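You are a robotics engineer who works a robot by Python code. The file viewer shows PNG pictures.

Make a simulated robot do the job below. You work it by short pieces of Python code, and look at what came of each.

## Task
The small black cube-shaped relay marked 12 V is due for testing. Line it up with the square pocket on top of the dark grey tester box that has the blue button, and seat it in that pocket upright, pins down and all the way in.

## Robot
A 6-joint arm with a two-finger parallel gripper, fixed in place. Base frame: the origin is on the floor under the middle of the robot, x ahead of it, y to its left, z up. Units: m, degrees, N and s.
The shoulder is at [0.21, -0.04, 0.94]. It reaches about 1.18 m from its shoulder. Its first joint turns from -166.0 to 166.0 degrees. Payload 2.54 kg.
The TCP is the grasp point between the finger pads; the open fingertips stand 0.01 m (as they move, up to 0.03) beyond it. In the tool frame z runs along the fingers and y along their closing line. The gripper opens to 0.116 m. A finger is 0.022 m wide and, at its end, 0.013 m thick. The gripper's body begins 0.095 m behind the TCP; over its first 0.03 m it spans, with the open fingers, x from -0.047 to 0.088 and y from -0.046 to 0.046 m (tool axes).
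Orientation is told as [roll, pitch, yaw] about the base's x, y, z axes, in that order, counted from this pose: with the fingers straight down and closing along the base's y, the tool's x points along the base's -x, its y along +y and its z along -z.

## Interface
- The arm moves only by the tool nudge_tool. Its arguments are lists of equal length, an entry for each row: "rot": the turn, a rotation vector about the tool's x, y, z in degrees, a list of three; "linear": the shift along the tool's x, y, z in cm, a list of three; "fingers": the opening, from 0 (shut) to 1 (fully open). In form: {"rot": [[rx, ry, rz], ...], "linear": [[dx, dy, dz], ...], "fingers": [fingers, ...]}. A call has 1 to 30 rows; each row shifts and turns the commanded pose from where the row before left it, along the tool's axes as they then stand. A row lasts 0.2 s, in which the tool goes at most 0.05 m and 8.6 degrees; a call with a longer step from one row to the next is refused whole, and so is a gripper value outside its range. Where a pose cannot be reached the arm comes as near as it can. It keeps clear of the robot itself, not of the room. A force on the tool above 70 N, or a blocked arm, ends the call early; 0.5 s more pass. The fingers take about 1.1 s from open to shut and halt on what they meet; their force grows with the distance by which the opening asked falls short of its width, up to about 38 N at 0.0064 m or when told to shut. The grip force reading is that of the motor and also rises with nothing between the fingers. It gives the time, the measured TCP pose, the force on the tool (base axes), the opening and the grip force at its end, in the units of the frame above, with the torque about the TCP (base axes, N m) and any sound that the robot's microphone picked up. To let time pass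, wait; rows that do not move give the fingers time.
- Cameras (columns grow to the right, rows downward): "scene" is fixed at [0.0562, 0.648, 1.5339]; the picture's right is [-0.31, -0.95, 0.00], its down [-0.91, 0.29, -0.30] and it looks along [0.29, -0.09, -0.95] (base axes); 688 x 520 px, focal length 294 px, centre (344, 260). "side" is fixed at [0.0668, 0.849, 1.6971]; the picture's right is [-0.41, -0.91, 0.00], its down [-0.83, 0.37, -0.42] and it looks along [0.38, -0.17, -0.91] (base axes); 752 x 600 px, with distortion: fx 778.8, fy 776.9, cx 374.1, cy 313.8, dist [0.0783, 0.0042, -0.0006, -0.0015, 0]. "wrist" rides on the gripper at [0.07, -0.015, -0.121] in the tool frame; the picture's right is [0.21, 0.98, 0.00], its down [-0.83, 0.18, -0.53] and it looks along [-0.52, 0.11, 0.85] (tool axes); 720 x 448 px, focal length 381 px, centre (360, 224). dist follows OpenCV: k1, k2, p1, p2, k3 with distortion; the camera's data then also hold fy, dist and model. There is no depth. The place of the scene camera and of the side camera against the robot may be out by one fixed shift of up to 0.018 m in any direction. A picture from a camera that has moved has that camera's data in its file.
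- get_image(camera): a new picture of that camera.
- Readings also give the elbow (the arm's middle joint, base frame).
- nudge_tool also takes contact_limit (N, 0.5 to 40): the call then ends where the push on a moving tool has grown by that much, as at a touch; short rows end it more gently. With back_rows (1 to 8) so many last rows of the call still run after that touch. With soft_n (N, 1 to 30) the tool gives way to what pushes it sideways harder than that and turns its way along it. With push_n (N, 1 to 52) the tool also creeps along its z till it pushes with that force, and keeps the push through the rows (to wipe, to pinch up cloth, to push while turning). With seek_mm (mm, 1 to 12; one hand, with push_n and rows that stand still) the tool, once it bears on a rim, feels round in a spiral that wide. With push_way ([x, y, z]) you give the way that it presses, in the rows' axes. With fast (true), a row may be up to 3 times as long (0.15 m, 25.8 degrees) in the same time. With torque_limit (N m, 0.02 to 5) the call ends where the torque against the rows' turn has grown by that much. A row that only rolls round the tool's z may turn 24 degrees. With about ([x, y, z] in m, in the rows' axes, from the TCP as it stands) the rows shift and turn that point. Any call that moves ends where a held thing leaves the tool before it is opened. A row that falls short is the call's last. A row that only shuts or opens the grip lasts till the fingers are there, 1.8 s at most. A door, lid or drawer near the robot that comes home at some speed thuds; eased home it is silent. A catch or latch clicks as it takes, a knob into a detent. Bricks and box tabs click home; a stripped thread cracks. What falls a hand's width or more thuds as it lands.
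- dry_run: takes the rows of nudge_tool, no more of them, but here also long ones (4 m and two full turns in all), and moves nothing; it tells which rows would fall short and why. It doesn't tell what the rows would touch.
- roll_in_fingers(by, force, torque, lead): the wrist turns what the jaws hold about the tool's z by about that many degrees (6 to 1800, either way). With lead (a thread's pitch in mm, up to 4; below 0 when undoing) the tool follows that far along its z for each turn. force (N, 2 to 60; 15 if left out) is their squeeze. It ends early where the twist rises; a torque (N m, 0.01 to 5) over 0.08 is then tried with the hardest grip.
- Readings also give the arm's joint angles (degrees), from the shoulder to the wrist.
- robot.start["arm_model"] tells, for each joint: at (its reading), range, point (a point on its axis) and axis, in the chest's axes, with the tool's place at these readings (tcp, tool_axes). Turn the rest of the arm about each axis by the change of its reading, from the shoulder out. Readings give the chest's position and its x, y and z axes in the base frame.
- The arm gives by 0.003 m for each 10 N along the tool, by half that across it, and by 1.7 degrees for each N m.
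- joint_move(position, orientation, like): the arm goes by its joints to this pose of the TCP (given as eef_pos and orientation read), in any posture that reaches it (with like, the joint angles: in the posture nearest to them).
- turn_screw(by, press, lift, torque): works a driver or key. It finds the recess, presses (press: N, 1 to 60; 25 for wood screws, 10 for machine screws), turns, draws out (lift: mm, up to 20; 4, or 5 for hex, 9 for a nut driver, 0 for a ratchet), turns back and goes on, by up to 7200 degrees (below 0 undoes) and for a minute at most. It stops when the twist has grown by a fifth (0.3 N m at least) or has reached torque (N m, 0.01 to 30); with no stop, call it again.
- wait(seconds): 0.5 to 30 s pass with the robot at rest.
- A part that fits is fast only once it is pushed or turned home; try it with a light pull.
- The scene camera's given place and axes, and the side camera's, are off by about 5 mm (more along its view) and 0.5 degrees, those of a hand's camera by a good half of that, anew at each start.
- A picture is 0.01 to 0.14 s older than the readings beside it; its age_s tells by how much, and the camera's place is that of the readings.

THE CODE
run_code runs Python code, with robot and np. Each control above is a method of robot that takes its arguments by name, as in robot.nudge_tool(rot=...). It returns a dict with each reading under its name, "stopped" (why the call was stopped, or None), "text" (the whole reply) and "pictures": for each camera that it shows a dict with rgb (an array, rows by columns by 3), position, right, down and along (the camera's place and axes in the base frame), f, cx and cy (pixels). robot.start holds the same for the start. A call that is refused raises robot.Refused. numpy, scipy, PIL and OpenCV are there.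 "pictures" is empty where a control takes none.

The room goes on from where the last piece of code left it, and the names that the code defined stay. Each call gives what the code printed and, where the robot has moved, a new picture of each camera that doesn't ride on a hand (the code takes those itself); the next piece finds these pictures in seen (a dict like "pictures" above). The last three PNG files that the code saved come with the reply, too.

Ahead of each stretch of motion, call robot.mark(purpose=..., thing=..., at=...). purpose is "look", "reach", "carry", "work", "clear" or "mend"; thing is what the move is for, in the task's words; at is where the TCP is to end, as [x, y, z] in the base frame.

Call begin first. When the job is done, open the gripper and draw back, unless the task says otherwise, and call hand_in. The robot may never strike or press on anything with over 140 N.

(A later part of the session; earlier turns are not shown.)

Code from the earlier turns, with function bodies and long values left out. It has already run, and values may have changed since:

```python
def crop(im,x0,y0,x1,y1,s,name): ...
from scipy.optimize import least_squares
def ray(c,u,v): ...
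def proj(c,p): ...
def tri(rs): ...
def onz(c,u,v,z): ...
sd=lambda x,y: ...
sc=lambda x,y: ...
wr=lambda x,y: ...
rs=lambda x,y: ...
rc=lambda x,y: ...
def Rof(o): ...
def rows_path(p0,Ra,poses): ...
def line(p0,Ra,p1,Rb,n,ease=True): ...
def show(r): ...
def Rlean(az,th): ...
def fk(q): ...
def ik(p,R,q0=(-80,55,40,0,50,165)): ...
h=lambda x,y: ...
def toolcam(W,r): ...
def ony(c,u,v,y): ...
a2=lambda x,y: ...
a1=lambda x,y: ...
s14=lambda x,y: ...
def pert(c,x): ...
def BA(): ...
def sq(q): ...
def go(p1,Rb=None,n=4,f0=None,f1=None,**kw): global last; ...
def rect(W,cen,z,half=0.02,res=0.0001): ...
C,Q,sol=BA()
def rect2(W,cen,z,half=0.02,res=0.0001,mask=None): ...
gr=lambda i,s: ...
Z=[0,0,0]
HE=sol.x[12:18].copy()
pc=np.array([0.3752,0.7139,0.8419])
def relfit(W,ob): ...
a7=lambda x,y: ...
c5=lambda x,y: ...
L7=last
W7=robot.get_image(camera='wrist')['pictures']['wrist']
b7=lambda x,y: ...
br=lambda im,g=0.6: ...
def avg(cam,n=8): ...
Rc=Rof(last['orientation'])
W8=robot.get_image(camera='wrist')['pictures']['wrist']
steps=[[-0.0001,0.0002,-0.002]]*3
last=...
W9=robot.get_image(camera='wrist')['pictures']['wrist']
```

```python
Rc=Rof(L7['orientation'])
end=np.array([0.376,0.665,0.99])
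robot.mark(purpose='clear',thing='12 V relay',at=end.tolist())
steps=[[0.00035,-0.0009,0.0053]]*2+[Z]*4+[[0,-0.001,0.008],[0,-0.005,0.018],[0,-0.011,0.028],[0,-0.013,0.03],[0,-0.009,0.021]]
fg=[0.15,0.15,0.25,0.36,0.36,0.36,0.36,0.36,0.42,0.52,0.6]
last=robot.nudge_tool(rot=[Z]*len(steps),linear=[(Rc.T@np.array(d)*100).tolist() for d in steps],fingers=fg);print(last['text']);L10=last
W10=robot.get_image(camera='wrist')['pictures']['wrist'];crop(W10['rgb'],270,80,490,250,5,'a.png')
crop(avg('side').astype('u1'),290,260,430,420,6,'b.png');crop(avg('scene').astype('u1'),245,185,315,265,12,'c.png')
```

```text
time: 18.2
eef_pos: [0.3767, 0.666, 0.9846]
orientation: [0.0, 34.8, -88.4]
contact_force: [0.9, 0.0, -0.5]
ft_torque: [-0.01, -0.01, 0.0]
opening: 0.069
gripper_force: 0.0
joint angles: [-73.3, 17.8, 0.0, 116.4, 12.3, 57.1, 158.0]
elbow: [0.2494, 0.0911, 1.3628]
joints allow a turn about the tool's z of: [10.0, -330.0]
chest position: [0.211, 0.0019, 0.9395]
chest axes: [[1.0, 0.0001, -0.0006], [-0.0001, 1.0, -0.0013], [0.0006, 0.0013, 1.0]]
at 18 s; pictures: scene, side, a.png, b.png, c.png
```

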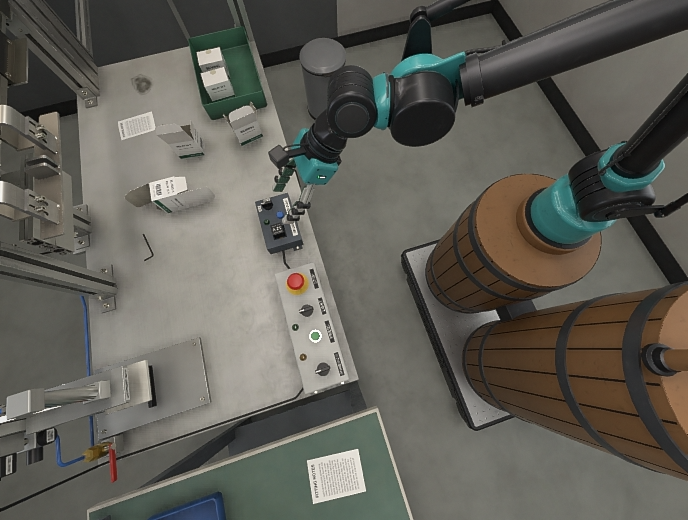

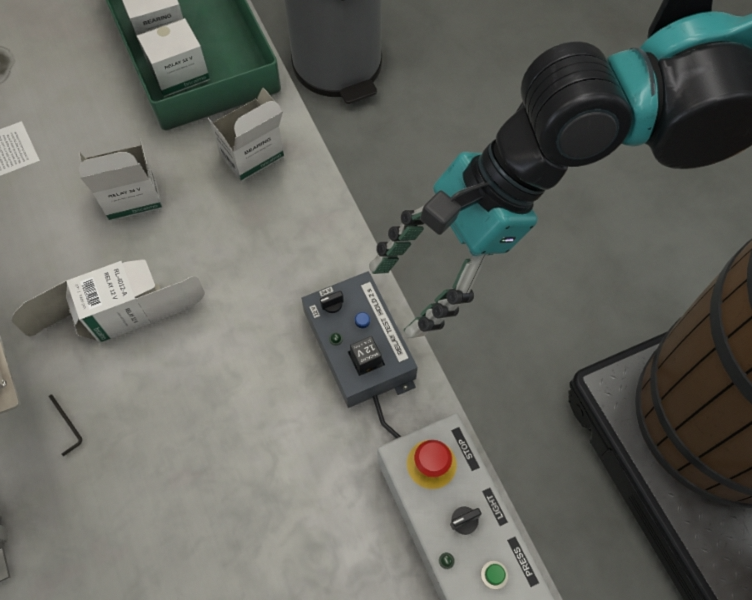

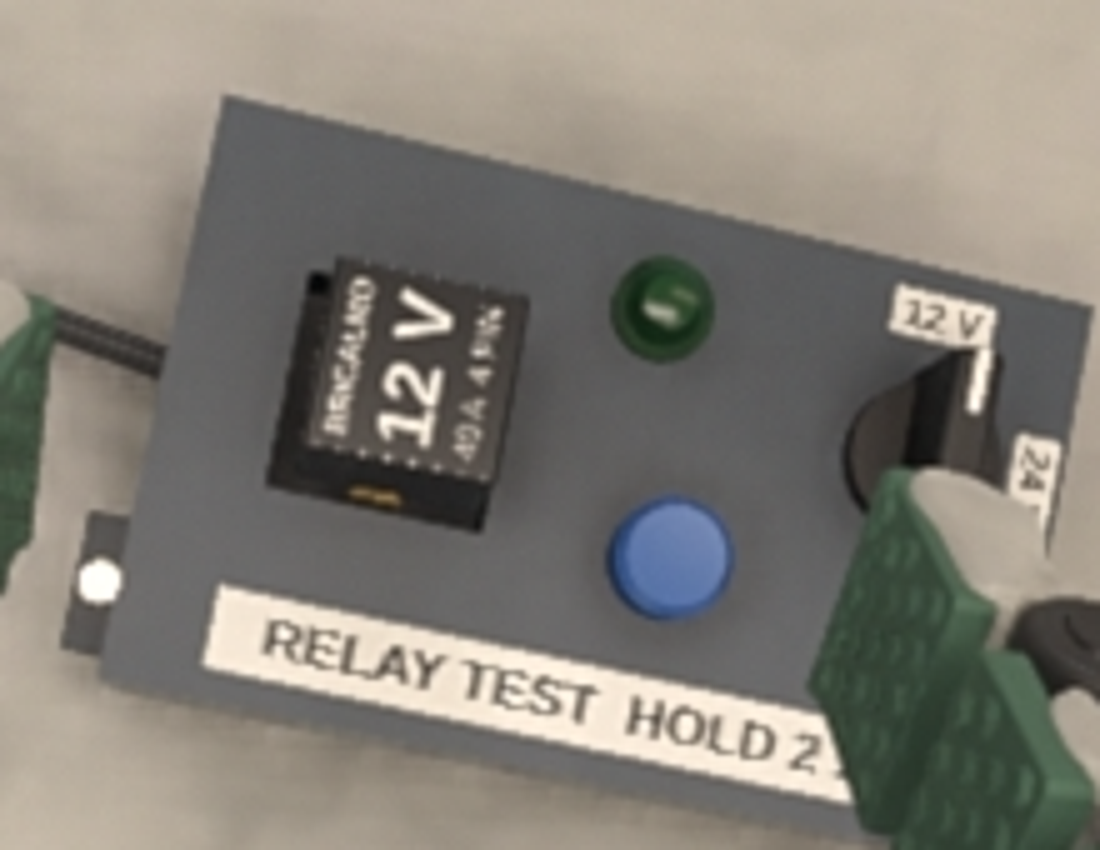

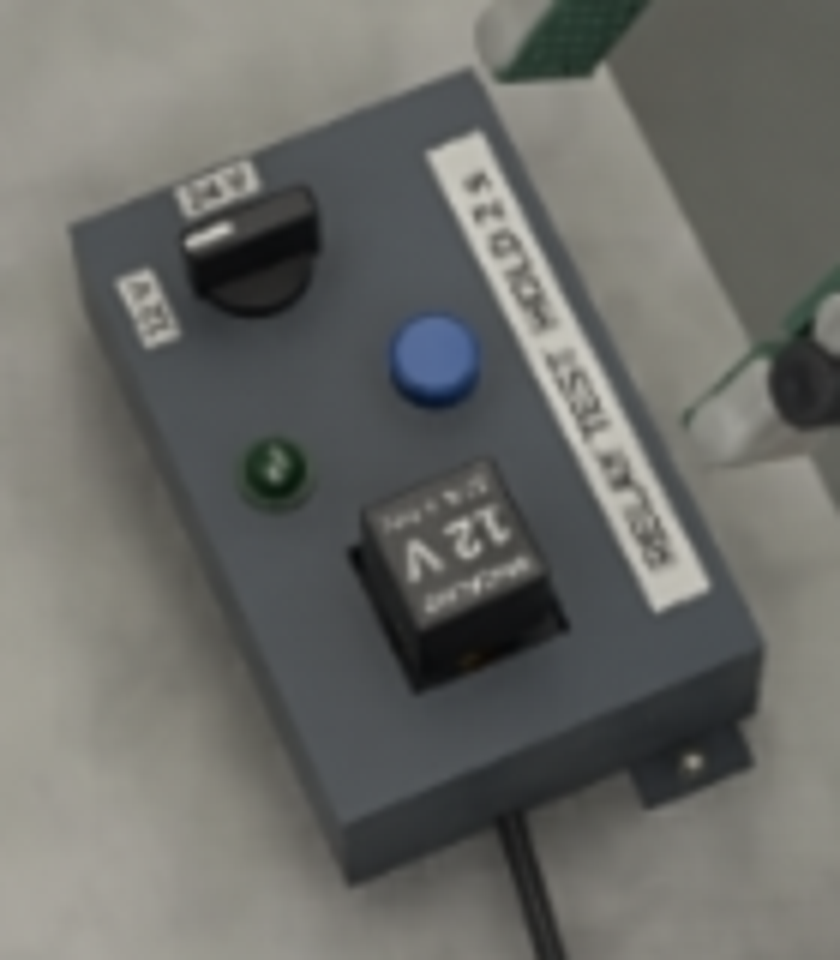

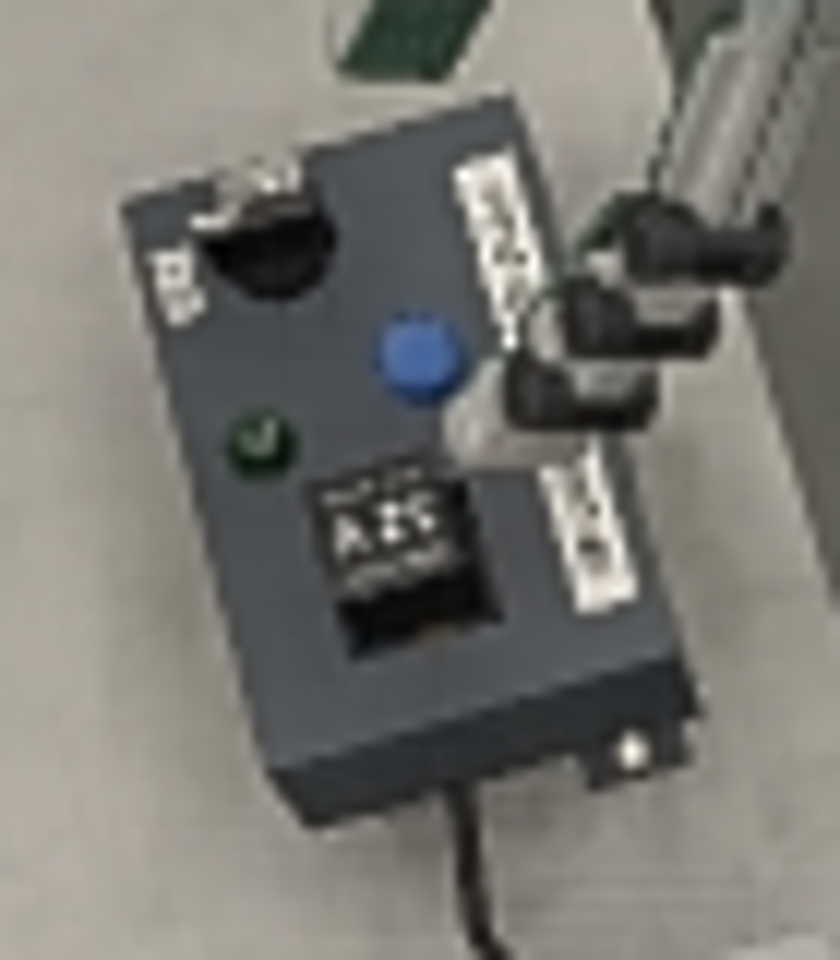

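```python
e5=lambda x,y:(270+x/5,80+y/5)
Wc=pert(W10,HE);ob={'boxNL':e5(224,92),'boxFL':e5(1095,306),'boxNR':e5(98,683),'pFR':e5(483,534),'pNR':e5(265,486),'pNL':e5(308,268)}
s_=least_squares(lambda x:np.r_[np.concatenate([(proj(pert(Wc,x),Q[n])-uv)/0.35 for n,uv in ob.items()]),x[:3]/0.004,x[3:]/np.radians(0.3)],np.zeros(6),x_scale=.001);Wf=pert(Wc,s_.x)
T=[tri([ray(Wf,*e5(*a)),ray(C['side'],*sd(*b))]) for a,b in (((532,295),(360,508)),((494,486),(490,453)),((300,444),(550,576)),((337,253),(418,631)))]
print(T);sq([t[0] for t in T]);print(pc)
```

```text
[(array([0.3893, 0.7276, 0.866 ]), [0.0003, 0.0003]), (array([0.3893, 0.7005, 0.8666]), [0.0003, 0.0003]), (array([0.3622, 0.7004, 0.8652]), [0.0, 0.0]), (array([0.3621, 0.7274, 0.865 ]), [0.0004, 0.0004])]
centre [0.3757 0.714  0.8657] [(np.float64(27.2), np.float64(0.1)), (np.float64(27.1), np.float64(0.2)), (np.float64(27.1), np.float64(0.3)), (np.float64(27.2), np.float64(0.4))]
[0.3752 0.7139 0.8419]
at 18 s; pictures: none, as the robot has not moved
```

Request:
hand_in()

```text
Handed in.
```

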